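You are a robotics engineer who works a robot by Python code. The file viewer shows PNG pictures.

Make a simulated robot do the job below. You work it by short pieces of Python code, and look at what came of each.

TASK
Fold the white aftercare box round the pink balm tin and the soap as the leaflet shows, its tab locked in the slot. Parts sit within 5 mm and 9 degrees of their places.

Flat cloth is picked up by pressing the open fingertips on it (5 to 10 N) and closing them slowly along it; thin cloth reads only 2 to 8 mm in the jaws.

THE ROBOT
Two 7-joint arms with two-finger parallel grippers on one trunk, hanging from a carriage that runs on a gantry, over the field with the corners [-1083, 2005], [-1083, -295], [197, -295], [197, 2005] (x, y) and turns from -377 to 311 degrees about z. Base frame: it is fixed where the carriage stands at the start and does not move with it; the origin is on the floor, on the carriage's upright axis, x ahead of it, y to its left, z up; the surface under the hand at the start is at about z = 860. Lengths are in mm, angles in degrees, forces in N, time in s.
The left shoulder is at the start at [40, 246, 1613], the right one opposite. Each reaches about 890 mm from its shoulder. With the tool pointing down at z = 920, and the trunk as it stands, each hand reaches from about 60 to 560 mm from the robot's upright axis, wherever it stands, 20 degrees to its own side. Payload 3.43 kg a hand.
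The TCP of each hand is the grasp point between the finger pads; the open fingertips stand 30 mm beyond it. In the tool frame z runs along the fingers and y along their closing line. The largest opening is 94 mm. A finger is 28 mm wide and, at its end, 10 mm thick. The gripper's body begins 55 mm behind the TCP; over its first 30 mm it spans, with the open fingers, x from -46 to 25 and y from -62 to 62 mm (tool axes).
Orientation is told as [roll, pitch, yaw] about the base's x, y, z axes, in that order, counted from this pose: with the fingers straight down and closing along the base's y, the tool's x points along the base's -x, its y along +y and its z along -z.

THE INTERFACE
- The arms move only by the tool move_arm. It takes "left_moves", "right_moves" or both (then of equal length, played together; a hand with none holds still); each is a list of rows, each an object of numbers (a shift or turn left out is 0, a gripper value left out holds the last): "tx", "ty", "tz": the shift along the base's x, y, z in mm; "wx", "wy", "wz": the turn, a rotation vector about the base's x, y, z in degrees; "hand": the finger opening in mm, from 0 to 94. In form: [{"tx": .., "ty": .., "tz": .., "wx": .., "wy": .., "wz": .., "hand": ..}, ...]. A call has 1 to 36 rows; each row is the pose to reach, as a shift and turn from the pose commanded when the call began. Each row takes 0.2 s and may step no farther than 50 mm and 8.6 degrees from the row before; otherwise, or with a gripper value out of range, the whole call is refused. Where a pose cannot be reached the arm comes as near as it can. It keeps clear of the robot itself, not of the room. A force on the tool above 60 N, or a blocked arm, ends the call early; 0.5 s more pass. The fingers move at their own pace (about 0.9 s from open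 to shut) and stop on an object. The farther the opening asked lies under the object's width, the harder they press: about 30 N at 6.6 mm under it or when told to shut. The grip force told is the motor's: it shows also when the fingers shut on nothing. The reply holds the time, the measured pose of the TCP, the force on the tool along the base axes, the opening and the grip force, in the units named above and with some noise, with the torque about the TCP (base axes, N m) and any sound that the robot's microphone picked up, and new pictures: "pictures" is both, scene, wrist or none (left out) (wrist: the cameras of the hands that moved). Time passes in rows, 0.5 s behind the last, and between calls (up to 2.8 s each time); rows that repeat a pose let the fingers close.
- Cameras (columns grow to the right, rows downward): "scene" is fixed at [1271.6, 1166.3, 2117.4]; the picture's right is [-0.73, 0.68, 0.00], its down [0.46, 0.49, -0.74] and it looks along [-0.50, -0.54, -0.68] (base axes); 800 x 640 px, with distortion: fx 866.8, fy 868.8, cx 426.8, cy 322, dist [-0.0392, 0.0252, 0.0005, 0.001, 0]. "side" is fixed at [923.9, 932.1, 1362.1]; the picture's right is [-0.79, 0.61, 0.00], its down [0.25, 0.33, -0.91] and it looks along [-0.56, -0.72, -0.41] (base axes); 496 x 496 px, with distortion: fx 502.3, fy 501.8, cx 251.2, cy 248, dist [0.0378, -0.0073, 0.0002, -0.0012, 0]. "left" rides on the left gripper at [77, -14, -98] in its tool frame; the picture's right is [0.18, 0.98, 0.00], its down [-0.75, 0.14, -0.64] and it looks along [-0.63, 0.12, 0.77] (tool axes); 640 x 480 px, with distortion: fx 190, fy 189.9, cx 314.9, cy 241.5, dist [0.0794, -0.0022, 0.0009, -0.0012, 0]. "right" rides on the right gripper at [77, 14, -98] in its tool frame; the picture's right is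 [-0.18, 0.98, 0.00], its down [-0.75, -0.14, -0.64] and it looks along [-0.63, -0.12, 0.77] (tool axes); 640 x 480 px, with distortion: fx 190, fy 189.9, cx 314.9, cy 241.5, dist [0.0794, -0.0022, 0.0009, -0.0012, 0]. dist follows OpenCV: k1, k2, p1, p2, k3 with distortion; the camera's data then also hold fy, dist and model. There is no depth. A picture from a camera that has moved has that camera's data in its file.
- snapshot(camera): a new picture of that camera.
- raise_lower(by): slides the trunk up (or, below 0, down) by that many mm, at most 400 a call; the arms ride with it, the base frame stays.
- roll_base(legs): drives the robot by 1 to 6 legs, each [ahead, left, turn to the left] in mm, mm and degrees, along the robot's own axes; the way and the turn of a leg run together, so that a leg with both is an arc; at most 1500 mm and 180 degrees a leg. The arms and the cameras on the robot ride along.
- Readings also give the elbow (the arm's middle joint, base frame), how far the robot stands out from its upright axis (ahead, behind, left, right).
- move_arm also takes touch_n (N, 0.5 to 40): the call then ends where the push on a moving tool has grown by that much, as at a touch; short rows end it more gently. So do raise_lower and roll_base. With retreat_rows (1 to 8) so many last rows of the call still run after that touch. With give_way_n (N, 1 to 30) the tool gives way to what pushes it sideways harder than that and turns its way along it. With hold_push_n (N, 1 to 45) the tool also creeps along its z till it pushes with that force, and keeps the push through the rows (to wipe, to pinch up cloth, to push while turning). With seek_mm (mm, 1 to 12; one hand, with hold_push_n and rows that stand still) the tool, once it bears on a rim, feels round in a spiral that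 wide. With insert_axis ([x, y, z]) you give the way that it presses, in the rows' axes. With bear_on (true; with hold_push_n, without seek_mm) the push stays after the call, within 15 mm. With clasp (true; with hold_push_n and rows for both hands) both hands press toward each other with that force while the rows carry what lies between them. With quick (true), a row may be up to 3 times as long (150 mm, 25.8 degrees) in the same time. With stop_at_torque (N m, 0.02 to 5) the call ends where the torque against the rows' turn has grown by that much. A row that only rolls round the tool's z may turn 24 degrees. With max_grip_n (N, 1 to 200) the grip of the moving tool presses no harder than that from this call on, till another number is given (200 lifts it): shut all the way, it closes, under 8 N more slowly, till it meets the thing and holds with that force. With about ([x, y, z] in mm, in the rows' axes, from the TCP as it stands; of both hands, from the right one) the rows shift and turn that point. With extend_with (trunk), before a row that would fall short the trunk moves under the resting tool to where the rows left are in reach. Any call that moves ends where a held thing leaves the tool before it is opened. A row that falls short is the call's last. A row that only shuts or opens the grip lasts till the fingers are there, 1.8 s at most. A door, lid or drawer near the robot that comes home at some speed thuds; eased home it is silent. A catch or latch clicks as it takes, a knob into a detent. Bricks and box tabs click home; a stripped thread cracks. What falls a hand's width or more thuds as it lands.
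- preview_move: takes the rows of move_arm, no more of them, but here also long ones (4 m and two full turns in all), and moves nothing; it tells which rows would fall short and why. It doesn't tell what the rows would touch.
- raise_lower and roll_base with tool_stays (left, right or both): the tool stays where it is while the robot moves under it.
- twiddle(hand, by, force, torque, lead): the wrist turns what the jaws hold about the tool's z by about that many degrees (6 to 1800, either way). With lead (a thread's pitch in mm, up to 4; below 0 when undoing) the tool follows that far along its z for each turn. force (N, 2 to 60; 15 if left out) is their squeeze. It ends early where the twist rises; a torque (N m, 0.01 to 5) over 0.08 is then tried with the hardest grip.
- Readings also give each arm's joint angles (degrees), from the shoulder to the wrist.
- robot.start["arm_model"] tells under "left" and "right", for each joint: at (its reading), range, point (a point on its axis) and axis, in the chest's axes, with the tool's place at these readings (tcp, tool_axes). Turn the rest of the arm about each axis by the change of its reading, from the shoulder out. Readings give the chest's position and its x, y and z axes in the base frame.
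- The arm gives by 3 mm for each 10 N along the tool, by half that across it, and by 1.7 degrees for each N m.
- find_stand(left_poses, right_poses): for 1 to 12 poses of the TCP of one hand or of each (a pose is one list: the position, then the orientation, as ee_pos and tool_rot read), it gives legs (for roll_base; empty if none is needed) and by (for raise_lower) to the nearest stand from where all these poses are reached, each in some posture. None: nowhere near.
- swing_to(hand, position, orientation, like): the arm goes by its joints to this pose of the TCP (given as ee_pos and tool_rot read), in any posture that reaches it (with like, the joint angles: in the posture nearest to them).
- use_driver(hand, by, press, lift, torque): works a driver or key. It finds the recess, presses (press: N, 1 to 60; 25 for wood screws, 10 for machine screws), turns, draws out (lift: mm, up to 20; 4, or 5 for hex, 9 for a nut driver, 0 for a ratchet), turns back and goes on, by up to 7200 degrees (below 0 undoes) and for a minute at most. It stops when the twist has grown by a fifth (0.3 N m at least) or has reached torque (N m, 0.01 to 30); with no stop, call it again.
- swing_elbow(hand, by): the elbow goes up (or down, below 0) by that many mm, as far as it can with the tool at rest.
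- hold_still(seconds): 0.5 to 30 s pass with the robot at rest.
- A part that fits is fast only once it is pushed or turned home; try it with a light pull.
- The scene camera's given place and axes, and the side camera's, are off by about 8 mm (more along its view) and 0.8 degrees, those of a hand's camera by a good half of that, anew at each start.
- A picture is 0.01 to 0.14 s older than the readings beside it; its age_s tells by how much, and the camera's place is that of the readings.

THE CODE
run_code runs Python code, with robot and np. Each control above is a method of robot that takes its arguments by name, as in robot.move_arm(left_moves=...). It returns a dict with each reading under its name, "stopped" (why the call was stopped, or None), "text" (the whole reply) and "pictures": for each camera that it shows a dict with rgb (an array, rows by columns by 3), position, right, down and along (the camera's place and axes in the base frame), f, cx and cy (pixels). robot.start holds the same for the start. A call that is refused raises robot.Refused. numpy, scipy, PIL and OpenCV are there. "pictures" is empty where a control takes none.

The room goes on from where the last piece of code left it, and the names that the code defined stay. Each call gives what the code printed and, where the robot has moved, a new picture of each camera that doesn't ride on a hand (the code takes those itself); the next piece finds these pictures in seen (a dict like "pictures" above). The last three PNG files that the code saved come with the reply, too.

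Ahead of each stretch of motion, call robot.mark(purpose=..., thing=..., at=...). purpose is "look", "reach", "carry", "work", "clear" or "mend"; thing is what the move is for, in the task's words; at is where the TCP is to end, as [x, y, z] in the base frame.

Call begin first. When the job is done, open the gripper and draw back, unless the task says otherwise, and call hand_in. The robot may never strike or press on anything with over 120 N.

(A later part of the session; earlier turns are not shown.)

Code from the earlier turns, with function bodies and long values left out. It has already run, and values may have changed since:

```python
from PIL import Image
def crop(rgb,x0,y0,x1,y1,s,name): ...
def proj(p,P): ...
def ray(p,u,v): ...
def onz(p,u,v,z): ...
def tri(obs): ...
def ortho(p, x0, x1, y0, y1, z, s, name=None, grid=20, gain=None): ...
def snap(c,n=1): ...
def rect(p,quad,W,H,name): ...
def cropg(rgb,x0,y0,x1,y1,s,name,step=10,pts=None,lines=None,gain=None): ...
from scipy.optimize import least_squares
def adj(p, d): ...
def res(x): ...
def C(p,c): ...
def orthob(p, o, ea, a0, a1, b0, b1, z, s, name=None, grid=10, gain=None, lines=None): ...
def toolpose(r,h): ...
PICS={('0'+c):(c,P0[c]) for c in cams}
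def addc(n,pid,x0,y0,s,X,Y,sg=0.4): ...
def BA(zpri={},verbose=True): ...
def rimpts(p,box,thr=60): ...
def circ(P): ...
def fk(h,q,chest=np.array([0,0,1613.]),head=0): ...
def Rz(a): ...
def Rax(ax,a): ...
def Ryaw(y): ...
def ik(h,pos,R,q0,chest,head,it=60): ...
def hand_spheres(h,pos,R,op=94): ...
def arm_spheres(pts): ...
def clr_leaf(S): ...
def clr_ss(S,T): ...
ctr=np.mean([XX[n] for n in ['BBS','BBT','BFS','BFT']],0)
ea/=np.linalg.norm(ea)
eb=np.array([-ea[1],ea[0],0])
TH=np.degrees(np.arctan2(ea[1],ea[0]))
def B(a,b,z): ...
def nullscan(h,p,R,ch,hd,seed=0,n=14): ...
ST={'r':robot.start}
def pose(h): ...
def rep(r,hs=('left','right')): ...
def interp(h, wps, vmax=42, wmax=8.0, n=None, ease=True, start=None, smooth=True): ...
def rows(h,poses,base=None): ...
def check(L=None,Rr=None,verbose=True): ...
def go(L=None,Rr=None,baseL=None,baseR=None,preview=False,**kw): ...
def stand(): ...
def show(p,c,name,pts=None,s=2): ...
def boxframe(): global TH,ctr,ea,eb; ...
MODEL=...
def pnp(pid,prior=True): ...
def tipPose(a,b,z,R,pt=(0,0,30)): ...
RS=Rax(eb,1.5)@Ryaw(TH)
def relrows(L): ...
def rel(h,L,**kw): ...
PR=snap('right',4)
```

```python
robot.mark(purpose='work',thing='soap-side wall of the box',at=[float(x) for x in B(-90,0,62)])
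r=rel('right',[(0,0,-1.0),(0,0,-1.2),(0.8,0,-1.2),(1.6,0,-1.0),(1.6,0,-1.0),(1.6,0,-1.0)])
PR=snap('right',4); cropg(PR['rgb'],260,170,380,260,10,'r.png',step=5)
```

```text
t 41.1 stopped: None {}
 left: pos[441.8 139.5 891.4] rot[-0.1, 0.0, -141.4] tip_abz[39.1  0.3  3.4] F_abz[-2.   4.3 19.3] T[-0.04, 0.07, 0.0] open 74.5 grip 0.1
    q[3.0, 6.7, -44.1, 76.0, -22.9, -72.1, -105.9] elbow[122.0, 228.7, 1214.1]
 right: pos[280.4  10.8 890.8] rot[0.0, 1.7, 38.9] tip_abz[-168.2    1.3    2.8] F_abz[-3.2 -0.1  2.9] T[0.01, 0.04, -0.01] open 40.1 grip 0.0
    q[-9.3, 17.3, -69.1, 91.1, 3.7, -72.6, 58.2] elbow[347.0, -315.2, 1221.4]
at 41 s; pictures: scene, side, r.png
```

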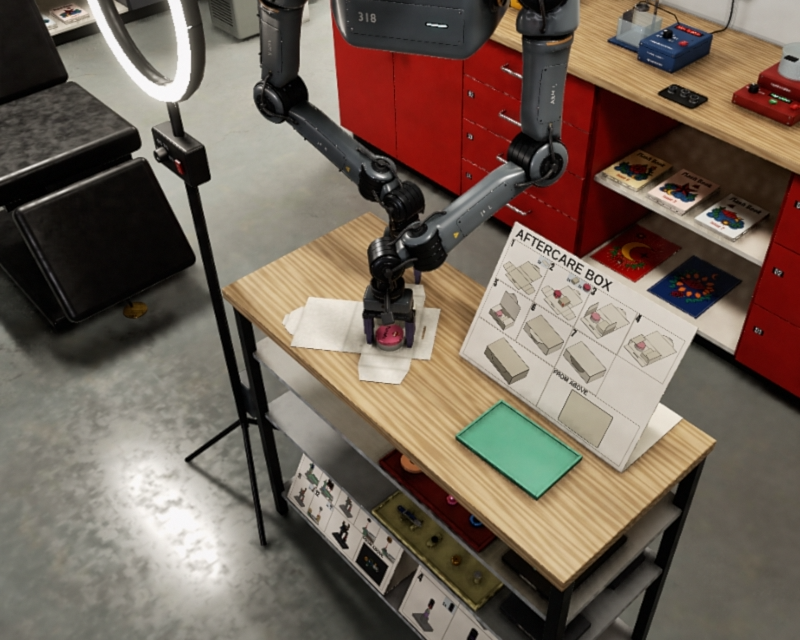

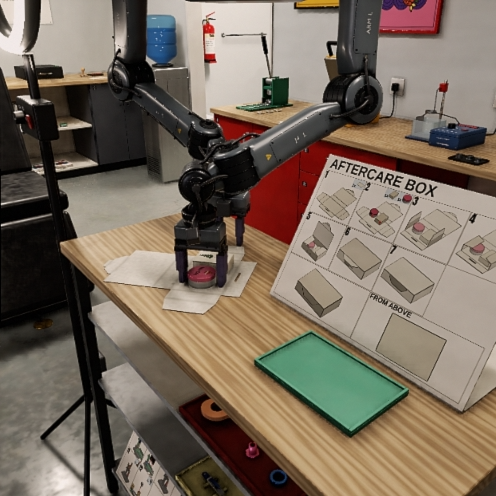

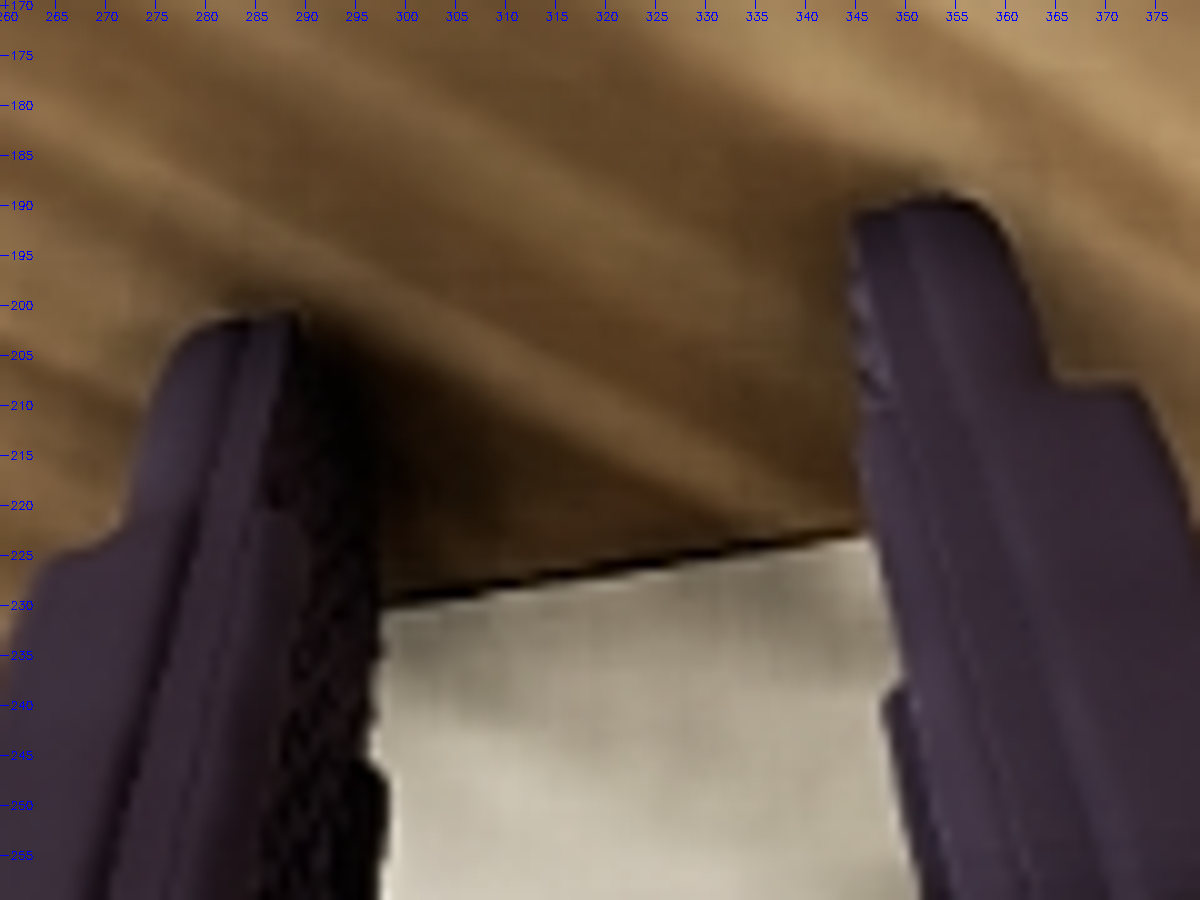

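```python
RC={'right':RS.copy(),'left':Ryaw(TH-180)}
def arc_in(h,Lc): return Lc-np.sqrt(Lc*Lc-h*h)
seq=[(1.3,0,0.3,None)]
for h in (1.5,3,5,8,12,17,22,27,32):
    tau=max(0,(h-8)/24*10)
    seq.append((1.3+arc_in(h,76),0,h+1.0,-tau*eb))
seq+= [seq[-1]]*2
ab=RC['right']@np.array([-14,0,29.3])
r=rel('right',seq,about=[float(x) for x in ab])
RC['right']=Rax(eb,-10)@RC['right']
PR=snap('right',4); cropg(PR['rgb'],200,140,440,300,5,'r.png',step=10)
PL=snap('left',4); cropg(PL['rgb'],160,100,480,300,4,'l.png',step=10)
```

```text
t 43.7 stopped: None {}
 left: pos[442.1 139.5 891.4] rot[-0.1, 0.0, -141.4] tip_abz[39.3  0.1  3.4] F_abz[-2.1  2.6 18.6] T[-0.02, 0.12, -0.03] open 74.5 grip 0.2
    q[3.0, 6.7, -44.1, 75.9, -22.9, -72.1, -105.9] elbow[122.0, 228.7, 1214.1]
 right: pos[284.5  14.1 919.9] rot[0.2, -8.6, 38.8] tip_abz[-157.6    1.4   32.2] F_abz[-0.5  0.3 -0.4] T[-0.05, -0.02, -0.03] open 40.3 grip 0.2
    q[3.0, 22.5, -91.7, 97.7, 21.4, -72.9, 62.7] elbow[412.6, -306.5, 1227.6]
at 44 s; pictures: scene, side, r.png, l.png
```

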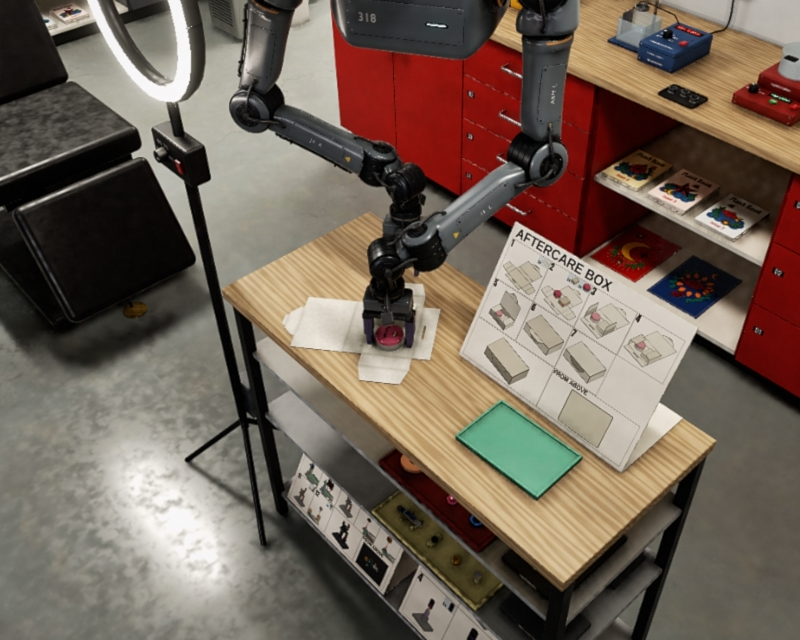

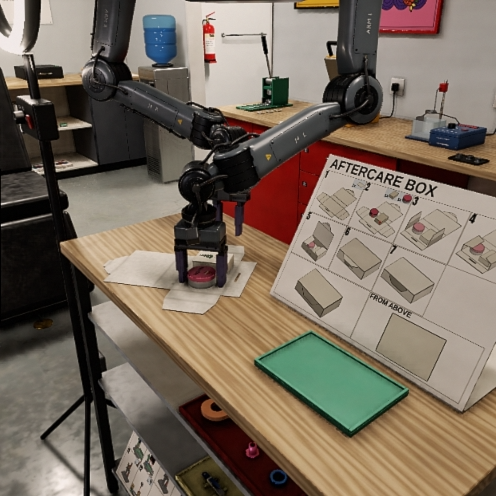

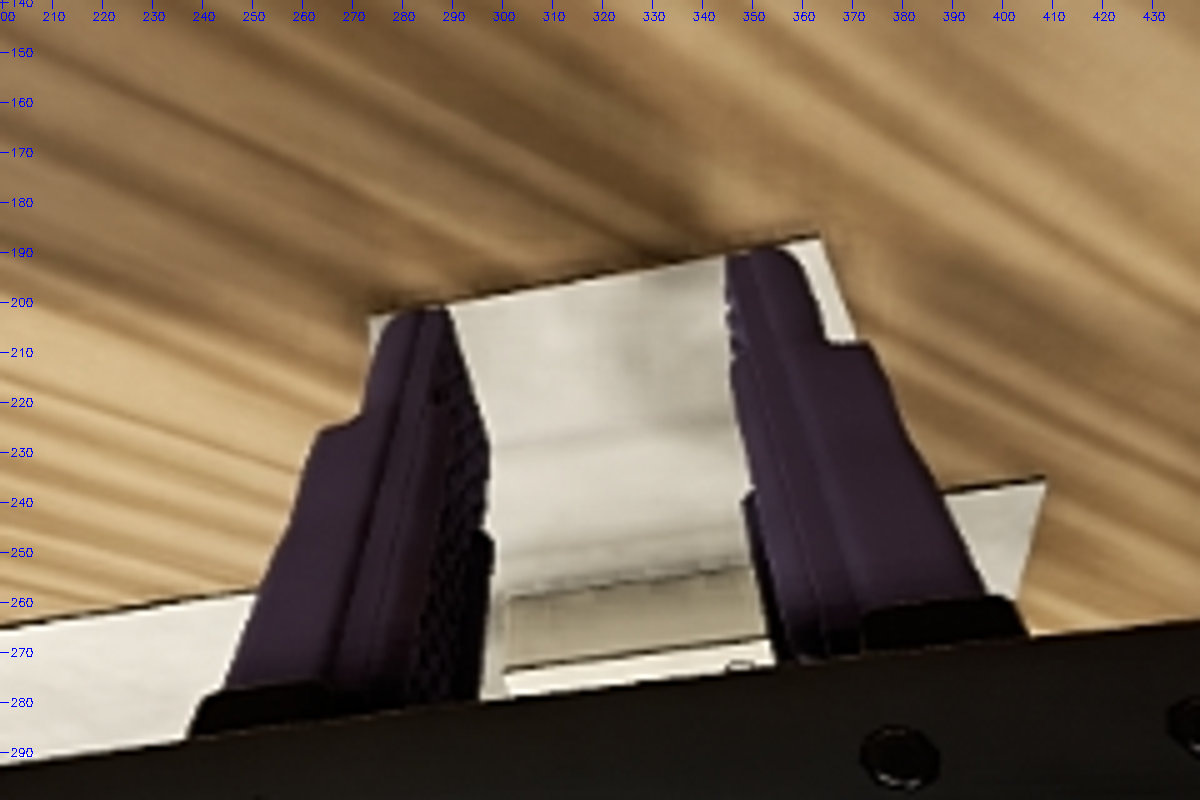

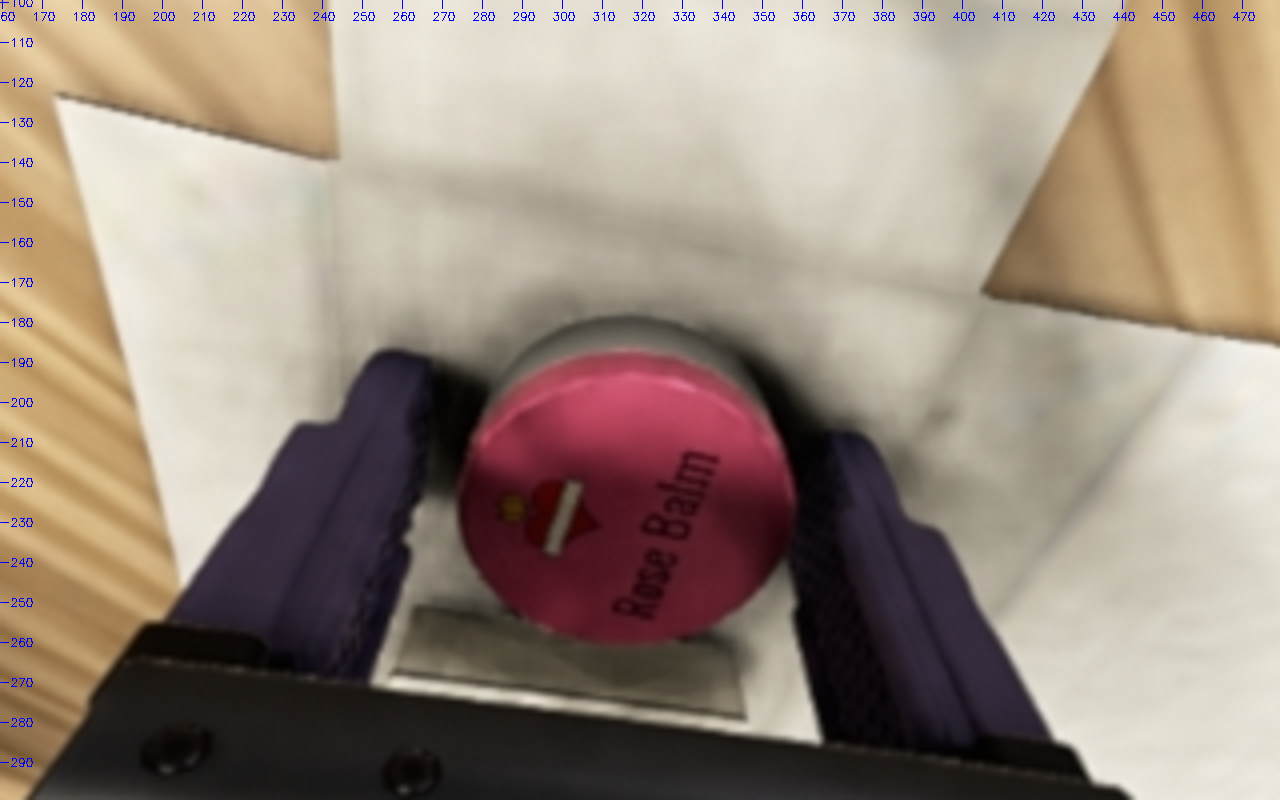

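```python
PICS['8right']=('right',PR)
q=C(PR,'right')
MP=lambda k: ctr+MODEL[k][0]*ea+MODEL[k][1]*eb
ctr[2]=861.0
print({k:proj(q,MP(k)).round(1) for k in ['DSF','DSB','FS','LidS']})
print('obs DSB',200+368/5-.5,140+317/5-.5,'DSF',200+821/5-.5,140+238/5-.5,'FS',200+1047/5-.5,140+480/5-.5)
cropg(PR['rgb'],120,160,440,310,4,'r.png',step=10,pts=proj(q,np.array([MP(k) for k in MODEL])))
cropg(PR['rgb'],265,175,375,215,12,'r2.png',step=5)
print(ST['r']['text'])
```

```text
{'DSF': array([363.8, 184.6]), 'DSB': array([272.6, 201. ]), 'FS': array([410. , 235.1]), 'LidS': array([167. , 270.1])}
obs DSB 273.1 202.9 DSF 363.7 187.1 FS 408.9 235.5
clock: 43.7
left_ee_pos: [442.1, 139.5, 891.4]
left_tool_rot: [-0.1, 0.0, -141.4]
left_ft_force: [-3.3, 0.7, 18.6]
left_mean force: [-4.38, 0.77, 19.1]
left_still pressing with: 20
left_ft_torque: [-0.02, 0.12, -0.03]
left_opening: 74.5
left_finger_force: 0.2
left_joint angles: [3.0, 6.7, -44.1, 75.9, -22.9, -72.1, -105.9]
left_elbow: [122.0, 228.7, 1214.1]
right_ee_pos: [284.5, 14.1, 919.9]
right_tool_rot: [0.2, -8.6, 38.8]
right_ft_force: [-0.6, -0.1, -0.4]
right_mean force: [-0.33, 0.19, 0.05]
right_ft_torque: [-0.05, -0.02, -0.03]
right_opening: 40.3
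right_finger_force: 0.2
right_joint angles: [3.0, 22.5, -91.7, 97.7, 21.4, -72.9, 62.7]
right_elbow: [412.6, -306.5, 1227.6]
right joints allow a turn about the tool's z of: [180.0, -360.0]
trunk travel left (down, up): [-706.0, 75.0]
robot x, y, heading: [191.6, -42.3, 30.6]
stands out: [410.0, 94.0, 344.0, 409.0]
chest position: [188.6, -37.9, 1552.4]
chest axes: [[0.8611, 0.5084, 0.0002], [-0.5084, 0.8611, 0.0004], [0.0001, -0.0005, 1.0]]
at 44 s; pictures: r.png, r2.png
```

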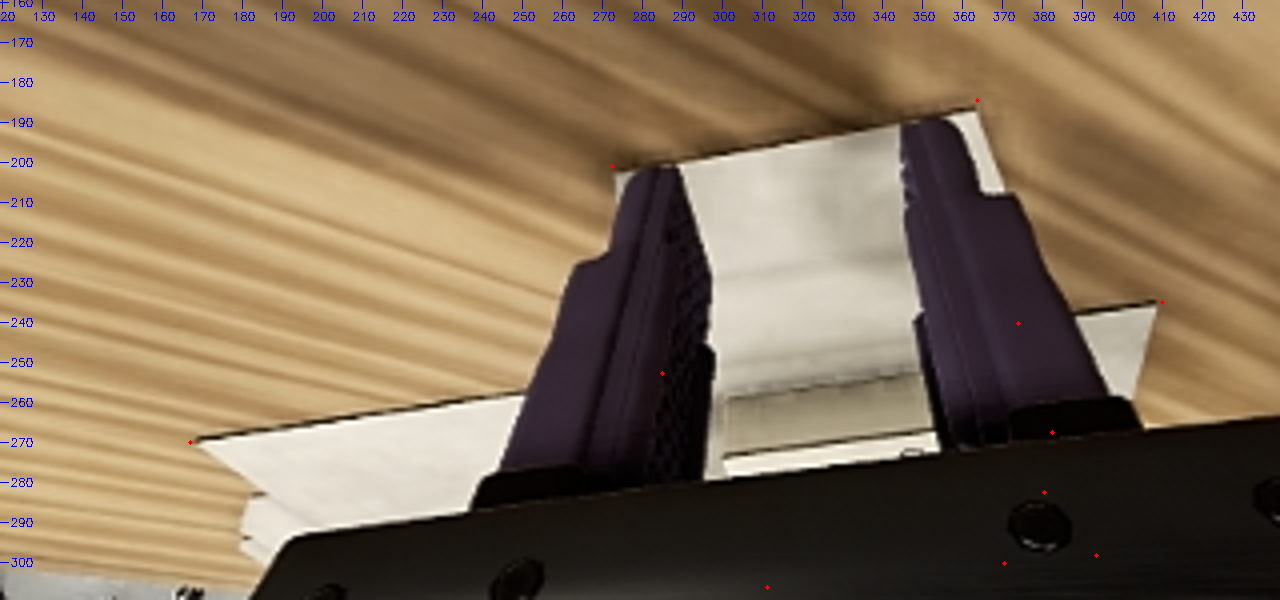

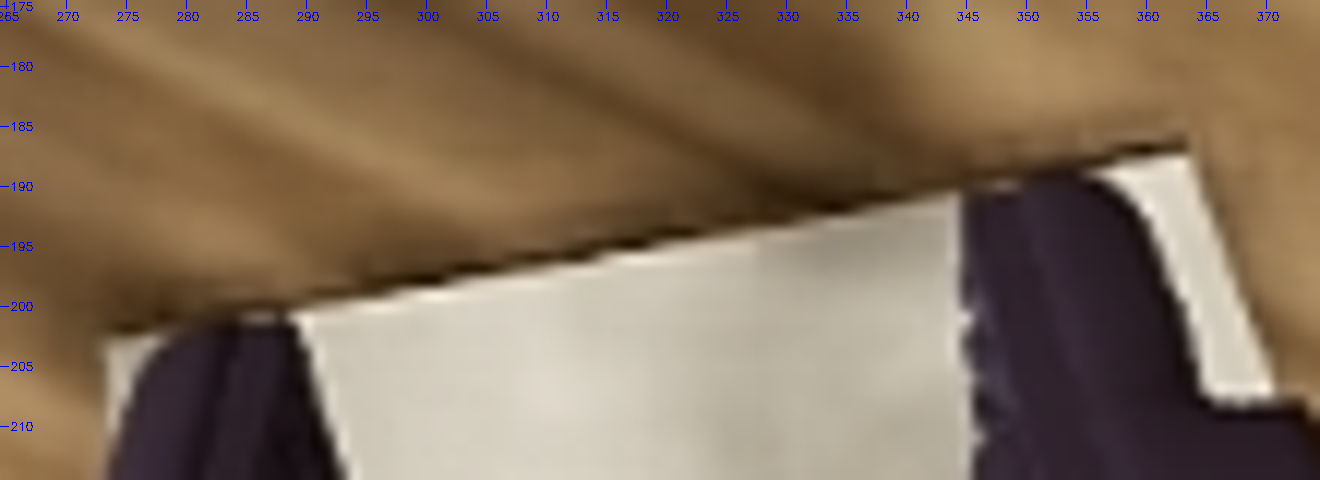

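```python
def rep(r,hs=('left','right')):
    ST['r']=r
    print('t',r['clock'],'stopped:',r['stopped'] and r['stopped'][:70])
    for h in hs:
        p,R=toolpose(r,h); d=p-B(0,0,0); f=np.array(r.get(h+'_mean force',r[h+'_ft_force'])); tip=d+30*R[:,2]
        print(f" {h}: pos{p.round(1)} rot{r[h+'_tool_rot']} tip_abz{np.round([tip@ea,tip@eb,tip[2]],1)} F{'m' if h+'_mean force' in r else ''}_abz{np.round([f@ea,f@eb,f[2]],2)} T{r[h+'_ft_torque']} open {r[h+'_opening']} grip {r[h+'_finger_force']} q{np.round(r[h+'_joint angles']).astype(int).tolist()}")
    return r
ZT=860.0
robot.mark(purpose='mend',thing='soap-side wall of the box',at=[float(x) for x in B(-169,0,30)])
a0,z0=-8.37,-33.0
W=9.5*eb
seq=[(-5,0,-6,W*.3),(-10,0,-16,W*.65),(a0-4.5,0,z0+7,W),(a0-4.5,0,z0+2,W),(a0-4,0,z0+1.2,W),(a0-3,0,z0+1.0,W),(a0-2,0,z0+0.9,W),(a0-2,0,z0-0.8,W),(a0-2,0,z0-0.8,W),(a0-2,0,z0-0.8,W),(a0-2,0,z0-0.8,W)]
r=rel('right',seq,about=[float(x) for x in RC['right']@np.array([-14,0,29.3])])
RC['right']=Rax(eb,9.5)@RC['right']
PR=snap('right',4); cropg(PR['rgb'],280,205,360,245,15,'r.png',step=5,gain=(0,160))
```

```text
t 46.0 stopped: None
 left: pos[442.  138.7 891.4] rot[-0.1, 0.0, -141.4] tip_abz[38.7 -0.4  1.4] Fm_abz[-2.26  3.86 19.29] T[0.0, 0.12, -0.05] open 74.5 grip 0.0 q[3, 7, -44, 76, -23, -72, -106]
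 right: pos[279.6  10.2 889.5] rot[0.1, 0.9, 39.0] tip_abz[-168.8    1.4   -0.5] Fm_abz[-1.36 -2.56  5.75] T[-0.04, -0.1, -0.04] open 40.5 grip 0.3 q[-8, 18, -71, 91, 6, -72, 58]
at 46 s; pictures: scene, side, r.png
```

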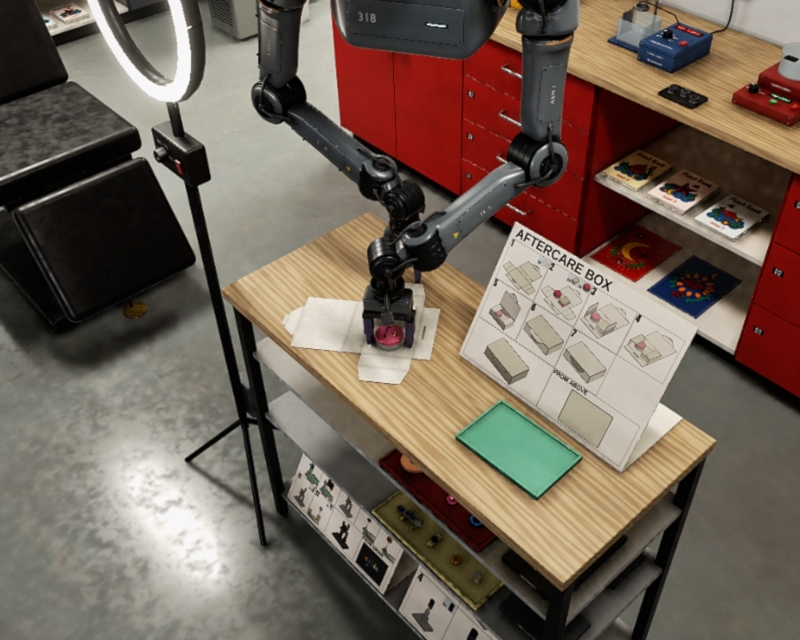

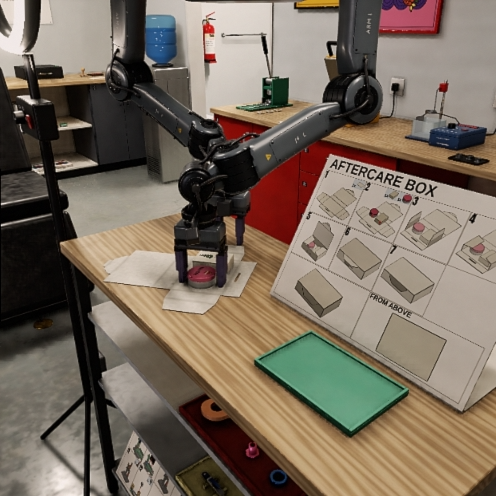

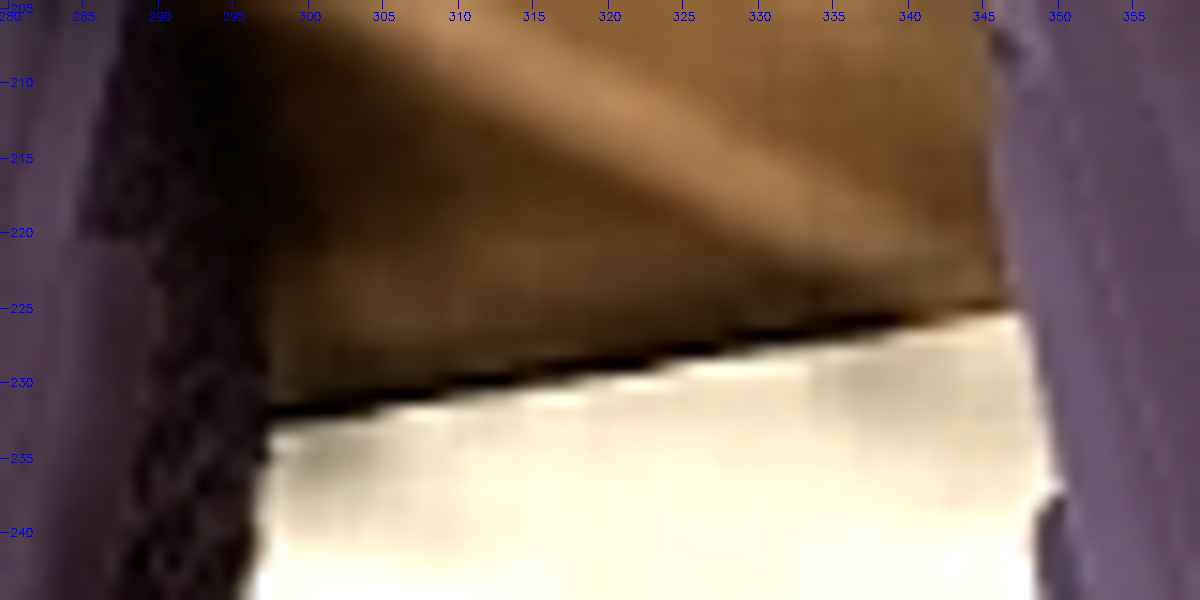

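```python
robot.mark(purpose='work',thing='soap-side wall of the box',at=[float(x) for x in B(-90,0,62)])
r=rel('right',[(0.3,0,1.2),(1.5,0,1.4),(3,0,1.4),(4.2,0,1.3),(4.2,0,1.3),(4.2,0,1.3),(4.2,0,1.3)])
PR=snap('right',4); cropg(PR['rgb'],280,205,360,245,15,'r.png',step=5,gain=(0,160))
```

```text
t 47.5 stopped: None
 left: pos[442.  138.7 891.4] rot[-0.1, 0.1, -141.4] tip_abz[38.8 -0.4  1.4] Fm_abz[-1.14  3.16 19.06] T[0.03, 0.07, -0.09] open 74.5 grip 0.0 q[3, 7, -44, 76, -23, -72, -106]
 right: pos[279.7  11.  890.4] rot[0.0, 1.2, 38.8] tip_abz[-168.4    1.9    0.4] Fm_abz[-6.26 -0.75  4.27] T[-0.1, 0.06, -0.06] open 40.1 grip 0.0 q[-9, 17, -70, 91, 5, -72, 58]
at 48 s; pictures: scene, side, r.png
```

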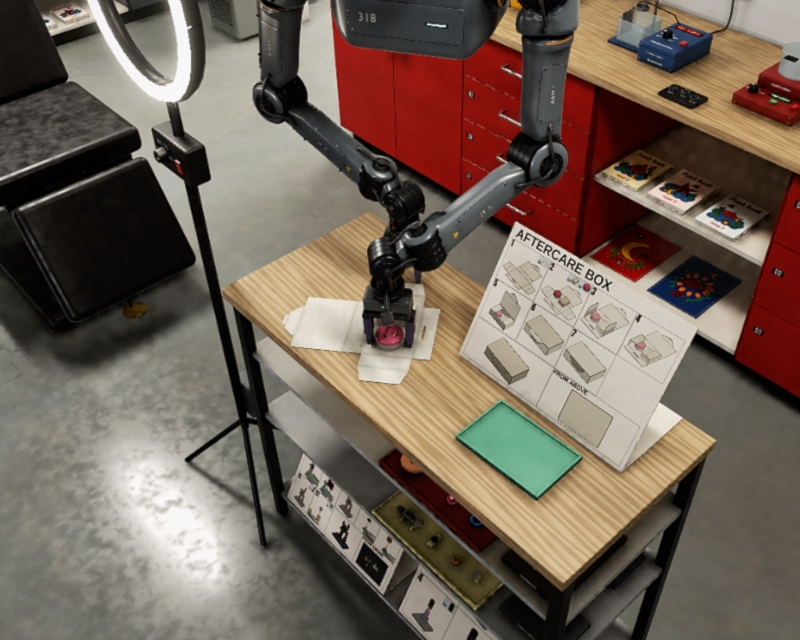

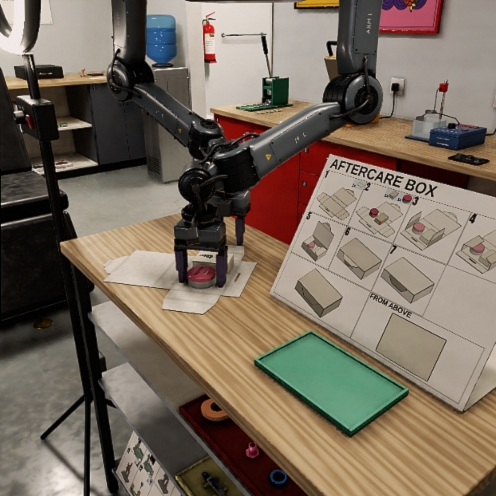

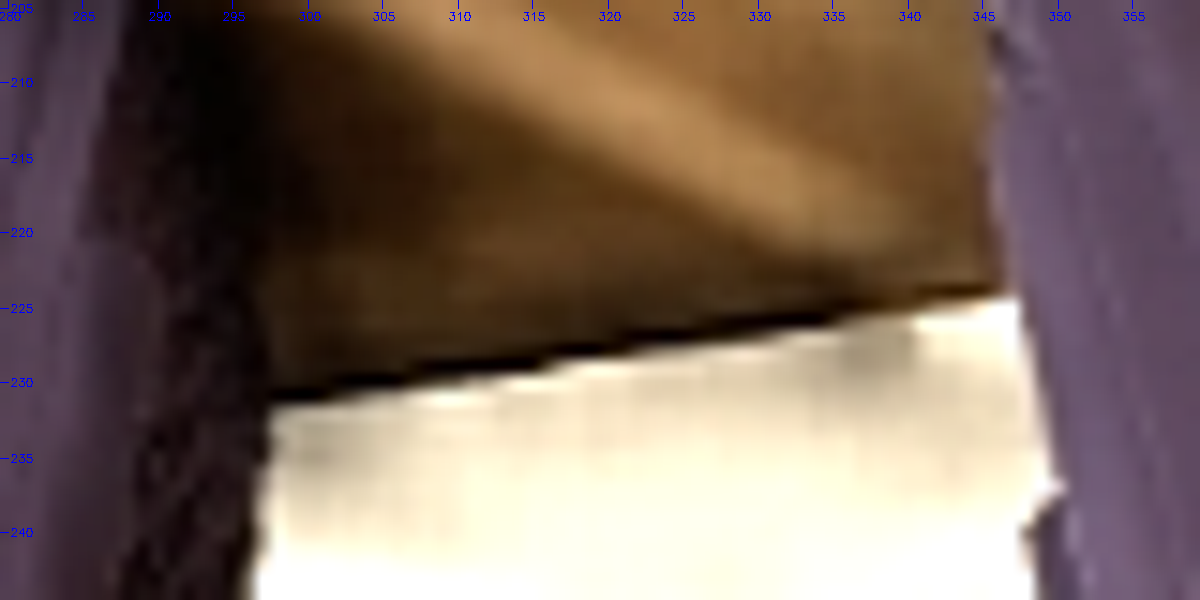

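```python
r=rel('right',[(0.1,0,2),(0.3,0,4),(0.5,0,6),(0.5,0,6),(0.5,0,6),(0.5,0,6)])
PR=snap('right',4); cropg(PR['rgb'],280,205,360,245,15,'r.png',step=5,gain=(0,160))
```

```text
t 48.8 stopped: None
 left: pos[442.2 138.7 891.4] rot[-0.1, 0.1, -141.4] tip_abz[39.  -0.6  1.4] Fm_abz[-0.79  2.58 17.99] T[0.0, 0.08, -0.03] open 74.5 grip 0.0 q[3, 7, -44, 76, -23, -72, -106]
 right: pos[279.8  11.2 895.1] rot[0.0, 1.2, 38.8] tip_abz[-168.2    2.     5.1] Fm_abz[-4.97  0.16  0.34] T[-0.1, 0.07, -0.03] open 40.1 grip 0.1 q[-9, 18, -70, 92, 5, -73, 58]
at 49 s; pictures: scene, side, r.png
```

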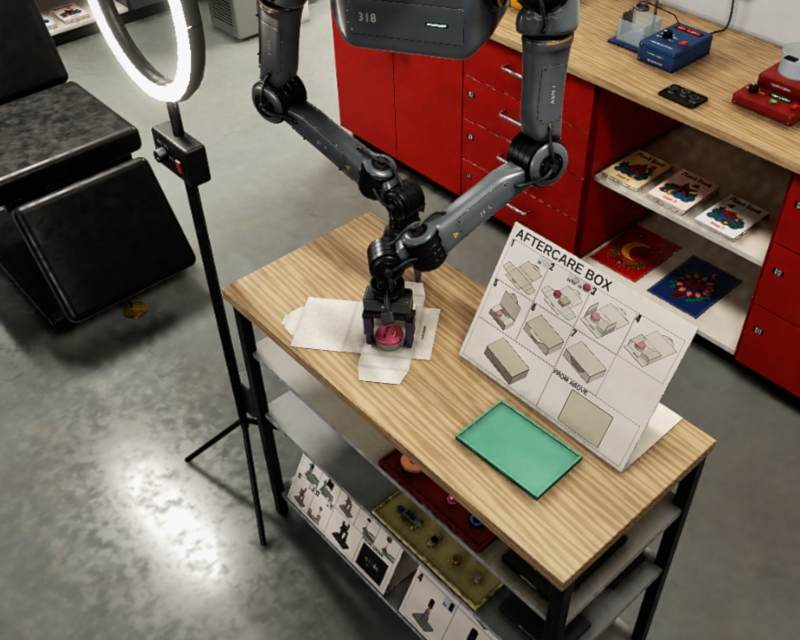

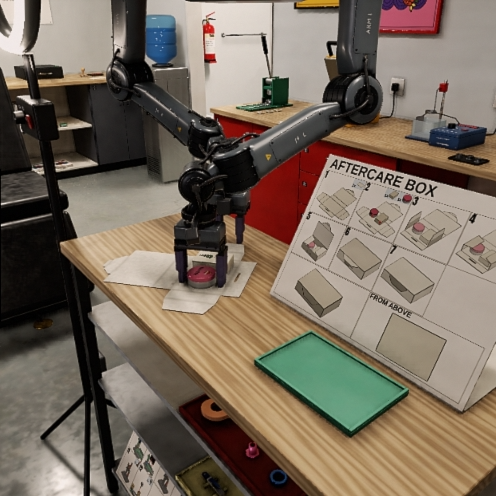

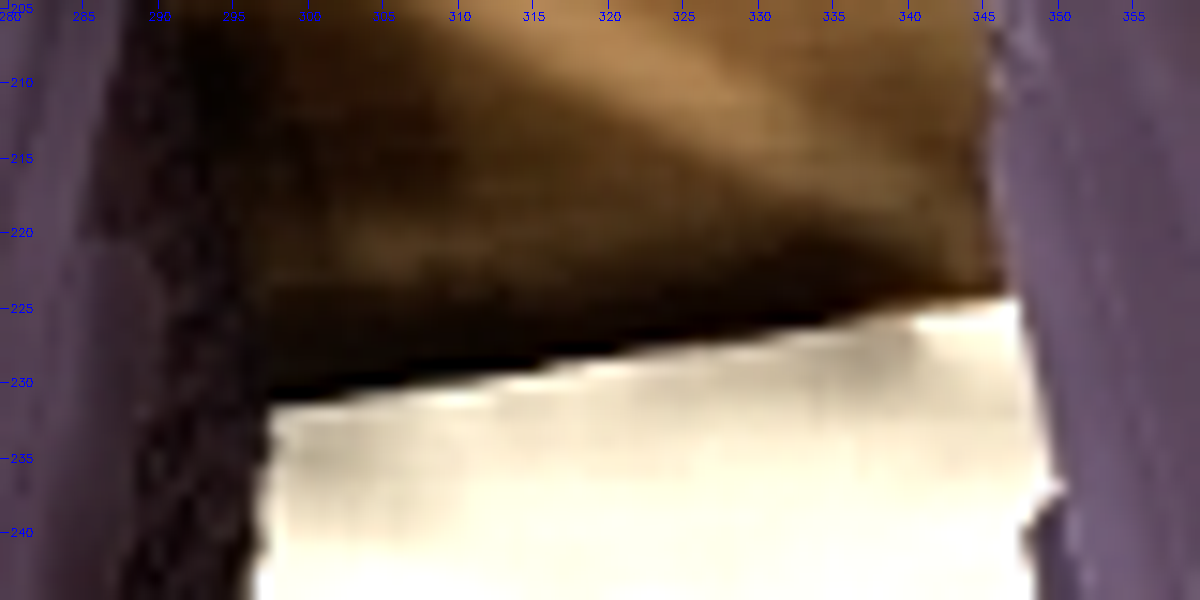

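```python
seq=[(arc_in(h,76)-arc_in(7,76)+0.04*(h-7),0,h-7) for h in (11,16,21,27)]; seq+=[seq[-1]]*3; print(seq[-1])
r=rel('right',seq)
PR=snap('right',4); cropg(PR['rgb'],200,160,440,300,5,'r.png',step=10)
cropg(snap('side',4)['rgb'],150,200,280,320,8,'s.png')
```

```text
(np.float64(5.434704014404619), 0, 20)
t 50.3 stopped: None
 left: pos[442.4 138.8 891.4] rot[-0.1, 0.1, -141.4] tip_abz[39.2 -0.6  1.4] Fm_abz[-0.22  2.69 18.41] T[0.0, 0.1, -0.11] open 74.5 grip 0.0 q[3, 7, -44, 76, -23, -72, -106]
 right: pos[284.9  13.8 916. ] rot[0.2, 1.3, 39.0] tip_abz[-162.6    1.    26. ] Fm_abz[-5.7  -1.44  1.95] T[-0.16, 0.08, -0.03] open 40.1 grip 0.2 q[-9, 18, -70, 96, 5, -76, 58]
at 50 s; pictures: scene, side, r.png, s.png
```

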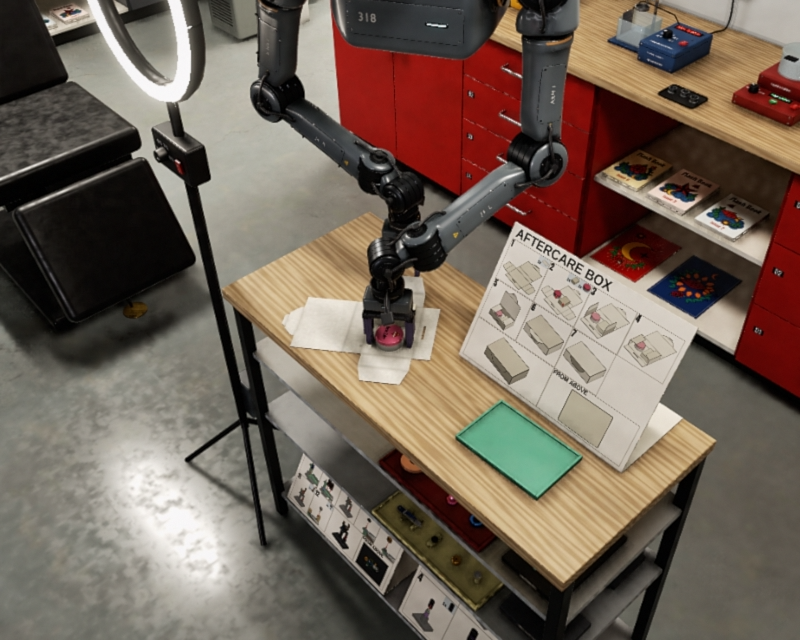

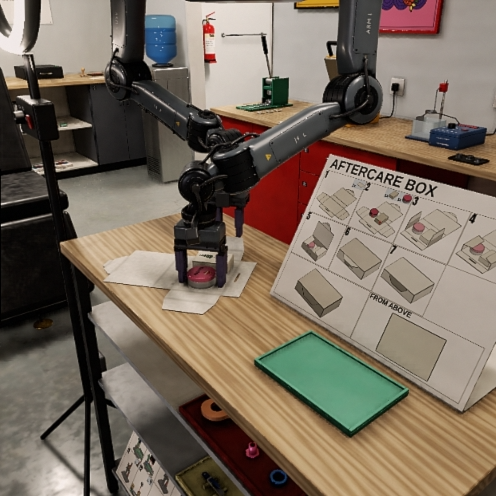

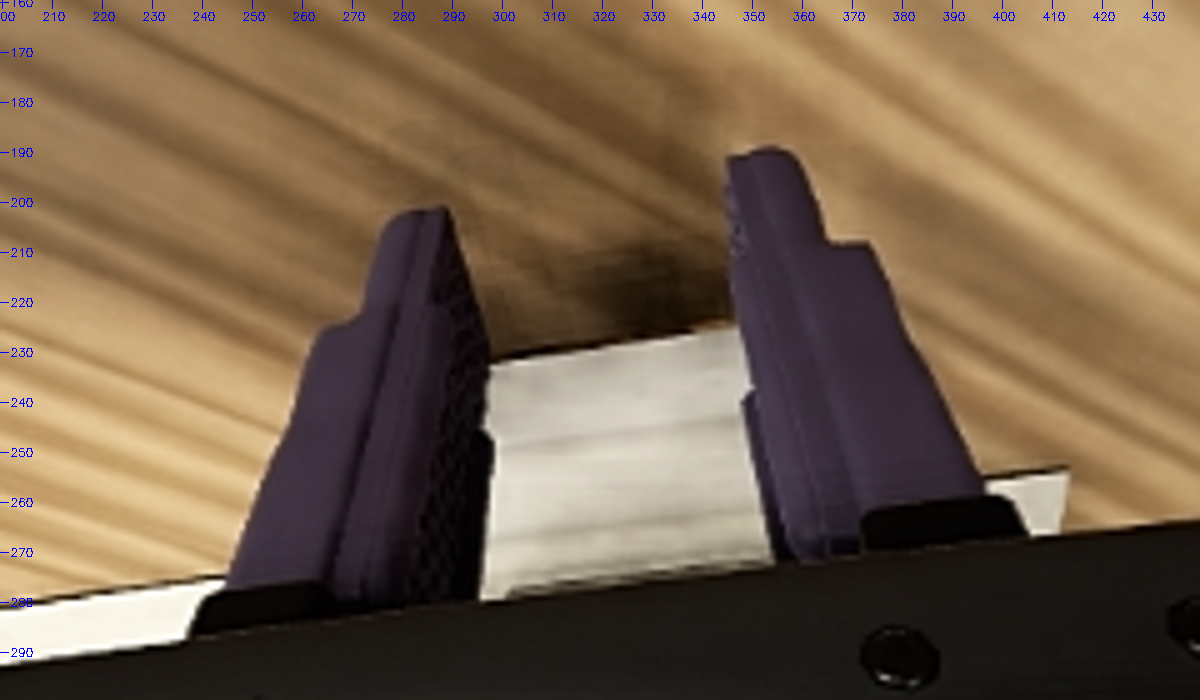

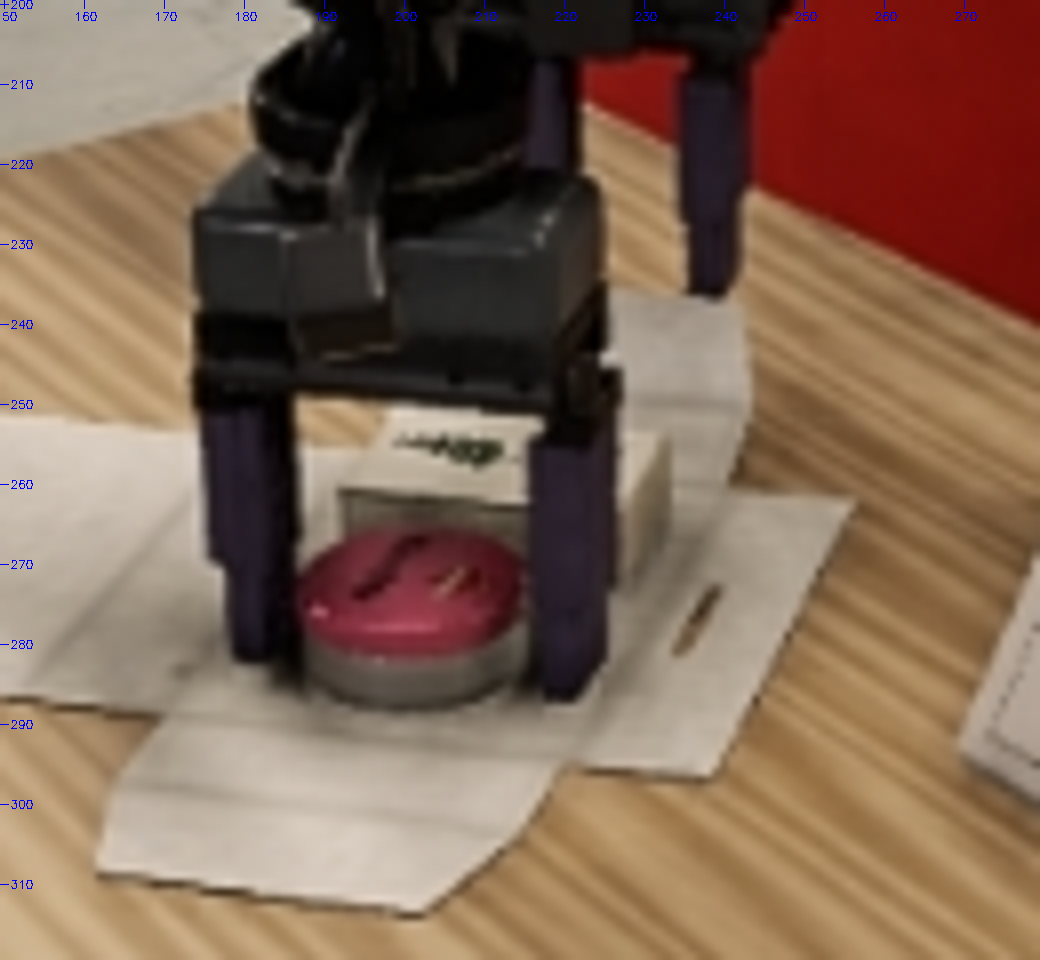

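```python
BOX=dict(o=np.array([ctr[0],ctr[1],861.3]),th=TH)
def bf(): 
    t=np.radians(BOX['th']); return BOX['o'],np.array([np.cos(t),np.sin(t),0]),np.array([-np.sin(t),np.cos(t),0])
ANG=dict(sW=0,sD=0,tW=0,tD=0,F=0,Bk=0,Lid=0,Tab=0,Tg=0)
def chain(r0,lens,angs):
    pts=[np.array([r0,0.])]; t=0
    for l,a in zip(lens,angs): t+=np.radians(a); pts.append(pts[-1]+l*np.array([np.cos(t),np.sin(t)]))
    return pts
def model(A=None):
    A={**ANG,**(A or {})}; o,xa,xb=bf(); P={}; W=lambda a,b,z:o+a*xa+b*xb+np.array([0,0,z])
    for s,sg in(('s',-1),('t',1)):
        c=chain(79.3,[36,40],[A[s+'W'],A[s+'D']])
        for i,(nm,w) in enumerate((('0',53),('1',53),('2',41))):
            P[s+nm+'F']=W(sg*c[i][0],w,c[i][1]); P[s+nm+'B']=W(sg*c[i][0],-w,c[i][1])
    c=chain(54.6,[36.7],[A['F']]); u=(c[1]-c[0])/36.7
    for i in(0,1): P[f'f{i}S']=W(-80,*c[i]); P[f'f{i}T']=W(80,*c[i])
    for nm,l in(('lo',9.3),('hi',14.3)): P['sl'+nm+'S']=W(-20.4,*(c[0]+u*l)); P['sl'+nm+'T']=W(20.4,*(c[0]+u*l))
    c=chain(54.8,[38.5,111,27,9],[A['Bk'],A['Lid'],A['Tab'],A['Tg']])
    for nm,i,w in(('b0',0,80),('b1',1,80),('b2',2,80),('tb0',2,45),('tb2',3,26),('tg0',3,18),('tg2',4,13)):
        P[nm+'S']=W(-w,-c[i][0],c[i][1]); P[nm+'T']=W(w,-c[i][0],c[i][1])
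    for nm,q,w in(('tb1',c[2]+(c[3]-c[2])*7/27,45),('tg1',c[3]+(c[4]-c[3])*3.5/9,18)):
        P[nm+'S']=W(-w,-q[0],q[1]); P[nm+'T']=W(w,-q[0],q[1])
    return P
POLY=[[s+k for k in('0F','1F','1B','0B','0F')] for s in 'st']+[[s+k for k in('1F','2F','2B','1B')] for s in 'st']+[['f0S','f1S','f1T','f0T','f0S'],['slloS','slhiS','slhiT','slloT','slloS'],['b0S','b1S','b1T','b0T','b0S'],['b1S','b2S','b2T','b1T'],['tb0S','tb1S','tb2S','tb2T','tb1T','tb0T'],['tg0S','tg1S','tg2S','tg2T','tg1T','tg0T']]
def wire(q,A=None,polys=None):
    P=model(A); out=[]
    for pl in (polys or POLY):
        pts=np.vstack([np.linspace(P[a],P[b],8) for a,b in zip(pl[:-1],pl[1:])]); out.append(proj(q,pts))
    return out
def fitang(obs,keys,extra=False):
    def f(x):
        P=model(dict(zip(keys,x))); return np.concatenate([proj(q,P[n])-[u,v] for q,n,u,v in obs])
    s=least_squares(f,[ANG[k] if ANG[k] else 10. for k in keys]); ANG.update(dict(zip(keys,s.x))); print({k:round(v,1) for k,v in zip(keys,s.x)},s.fun.round(1))
def view(c,box,s,name,n=4,gain=None,both=False,polys=None,step=10):
    p=snap(c,n); q=C(p,c); VIEW[c]=q
    im=cropg(p['rgb'],*box,s,None,step=step,gain=gain,lines=wire(q,None,polys))
    if both: im=np.hstack([cropg(p['rgb'],*box,s,None,step=step,gain=gain),im])
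    Image.fromarray(im).save(name); return q
VIEW={}
ANG.update(sW=17,sD=9)
view('side',(150,215,280,320),6,'s.png',both=True); view('right',(200,160,440,300),5,'r.png'); view('scene',(340,260,450,390),6,'c.png',both=True)
```

```text
at 50 s; pictures: s.png, r.png, c.png
```

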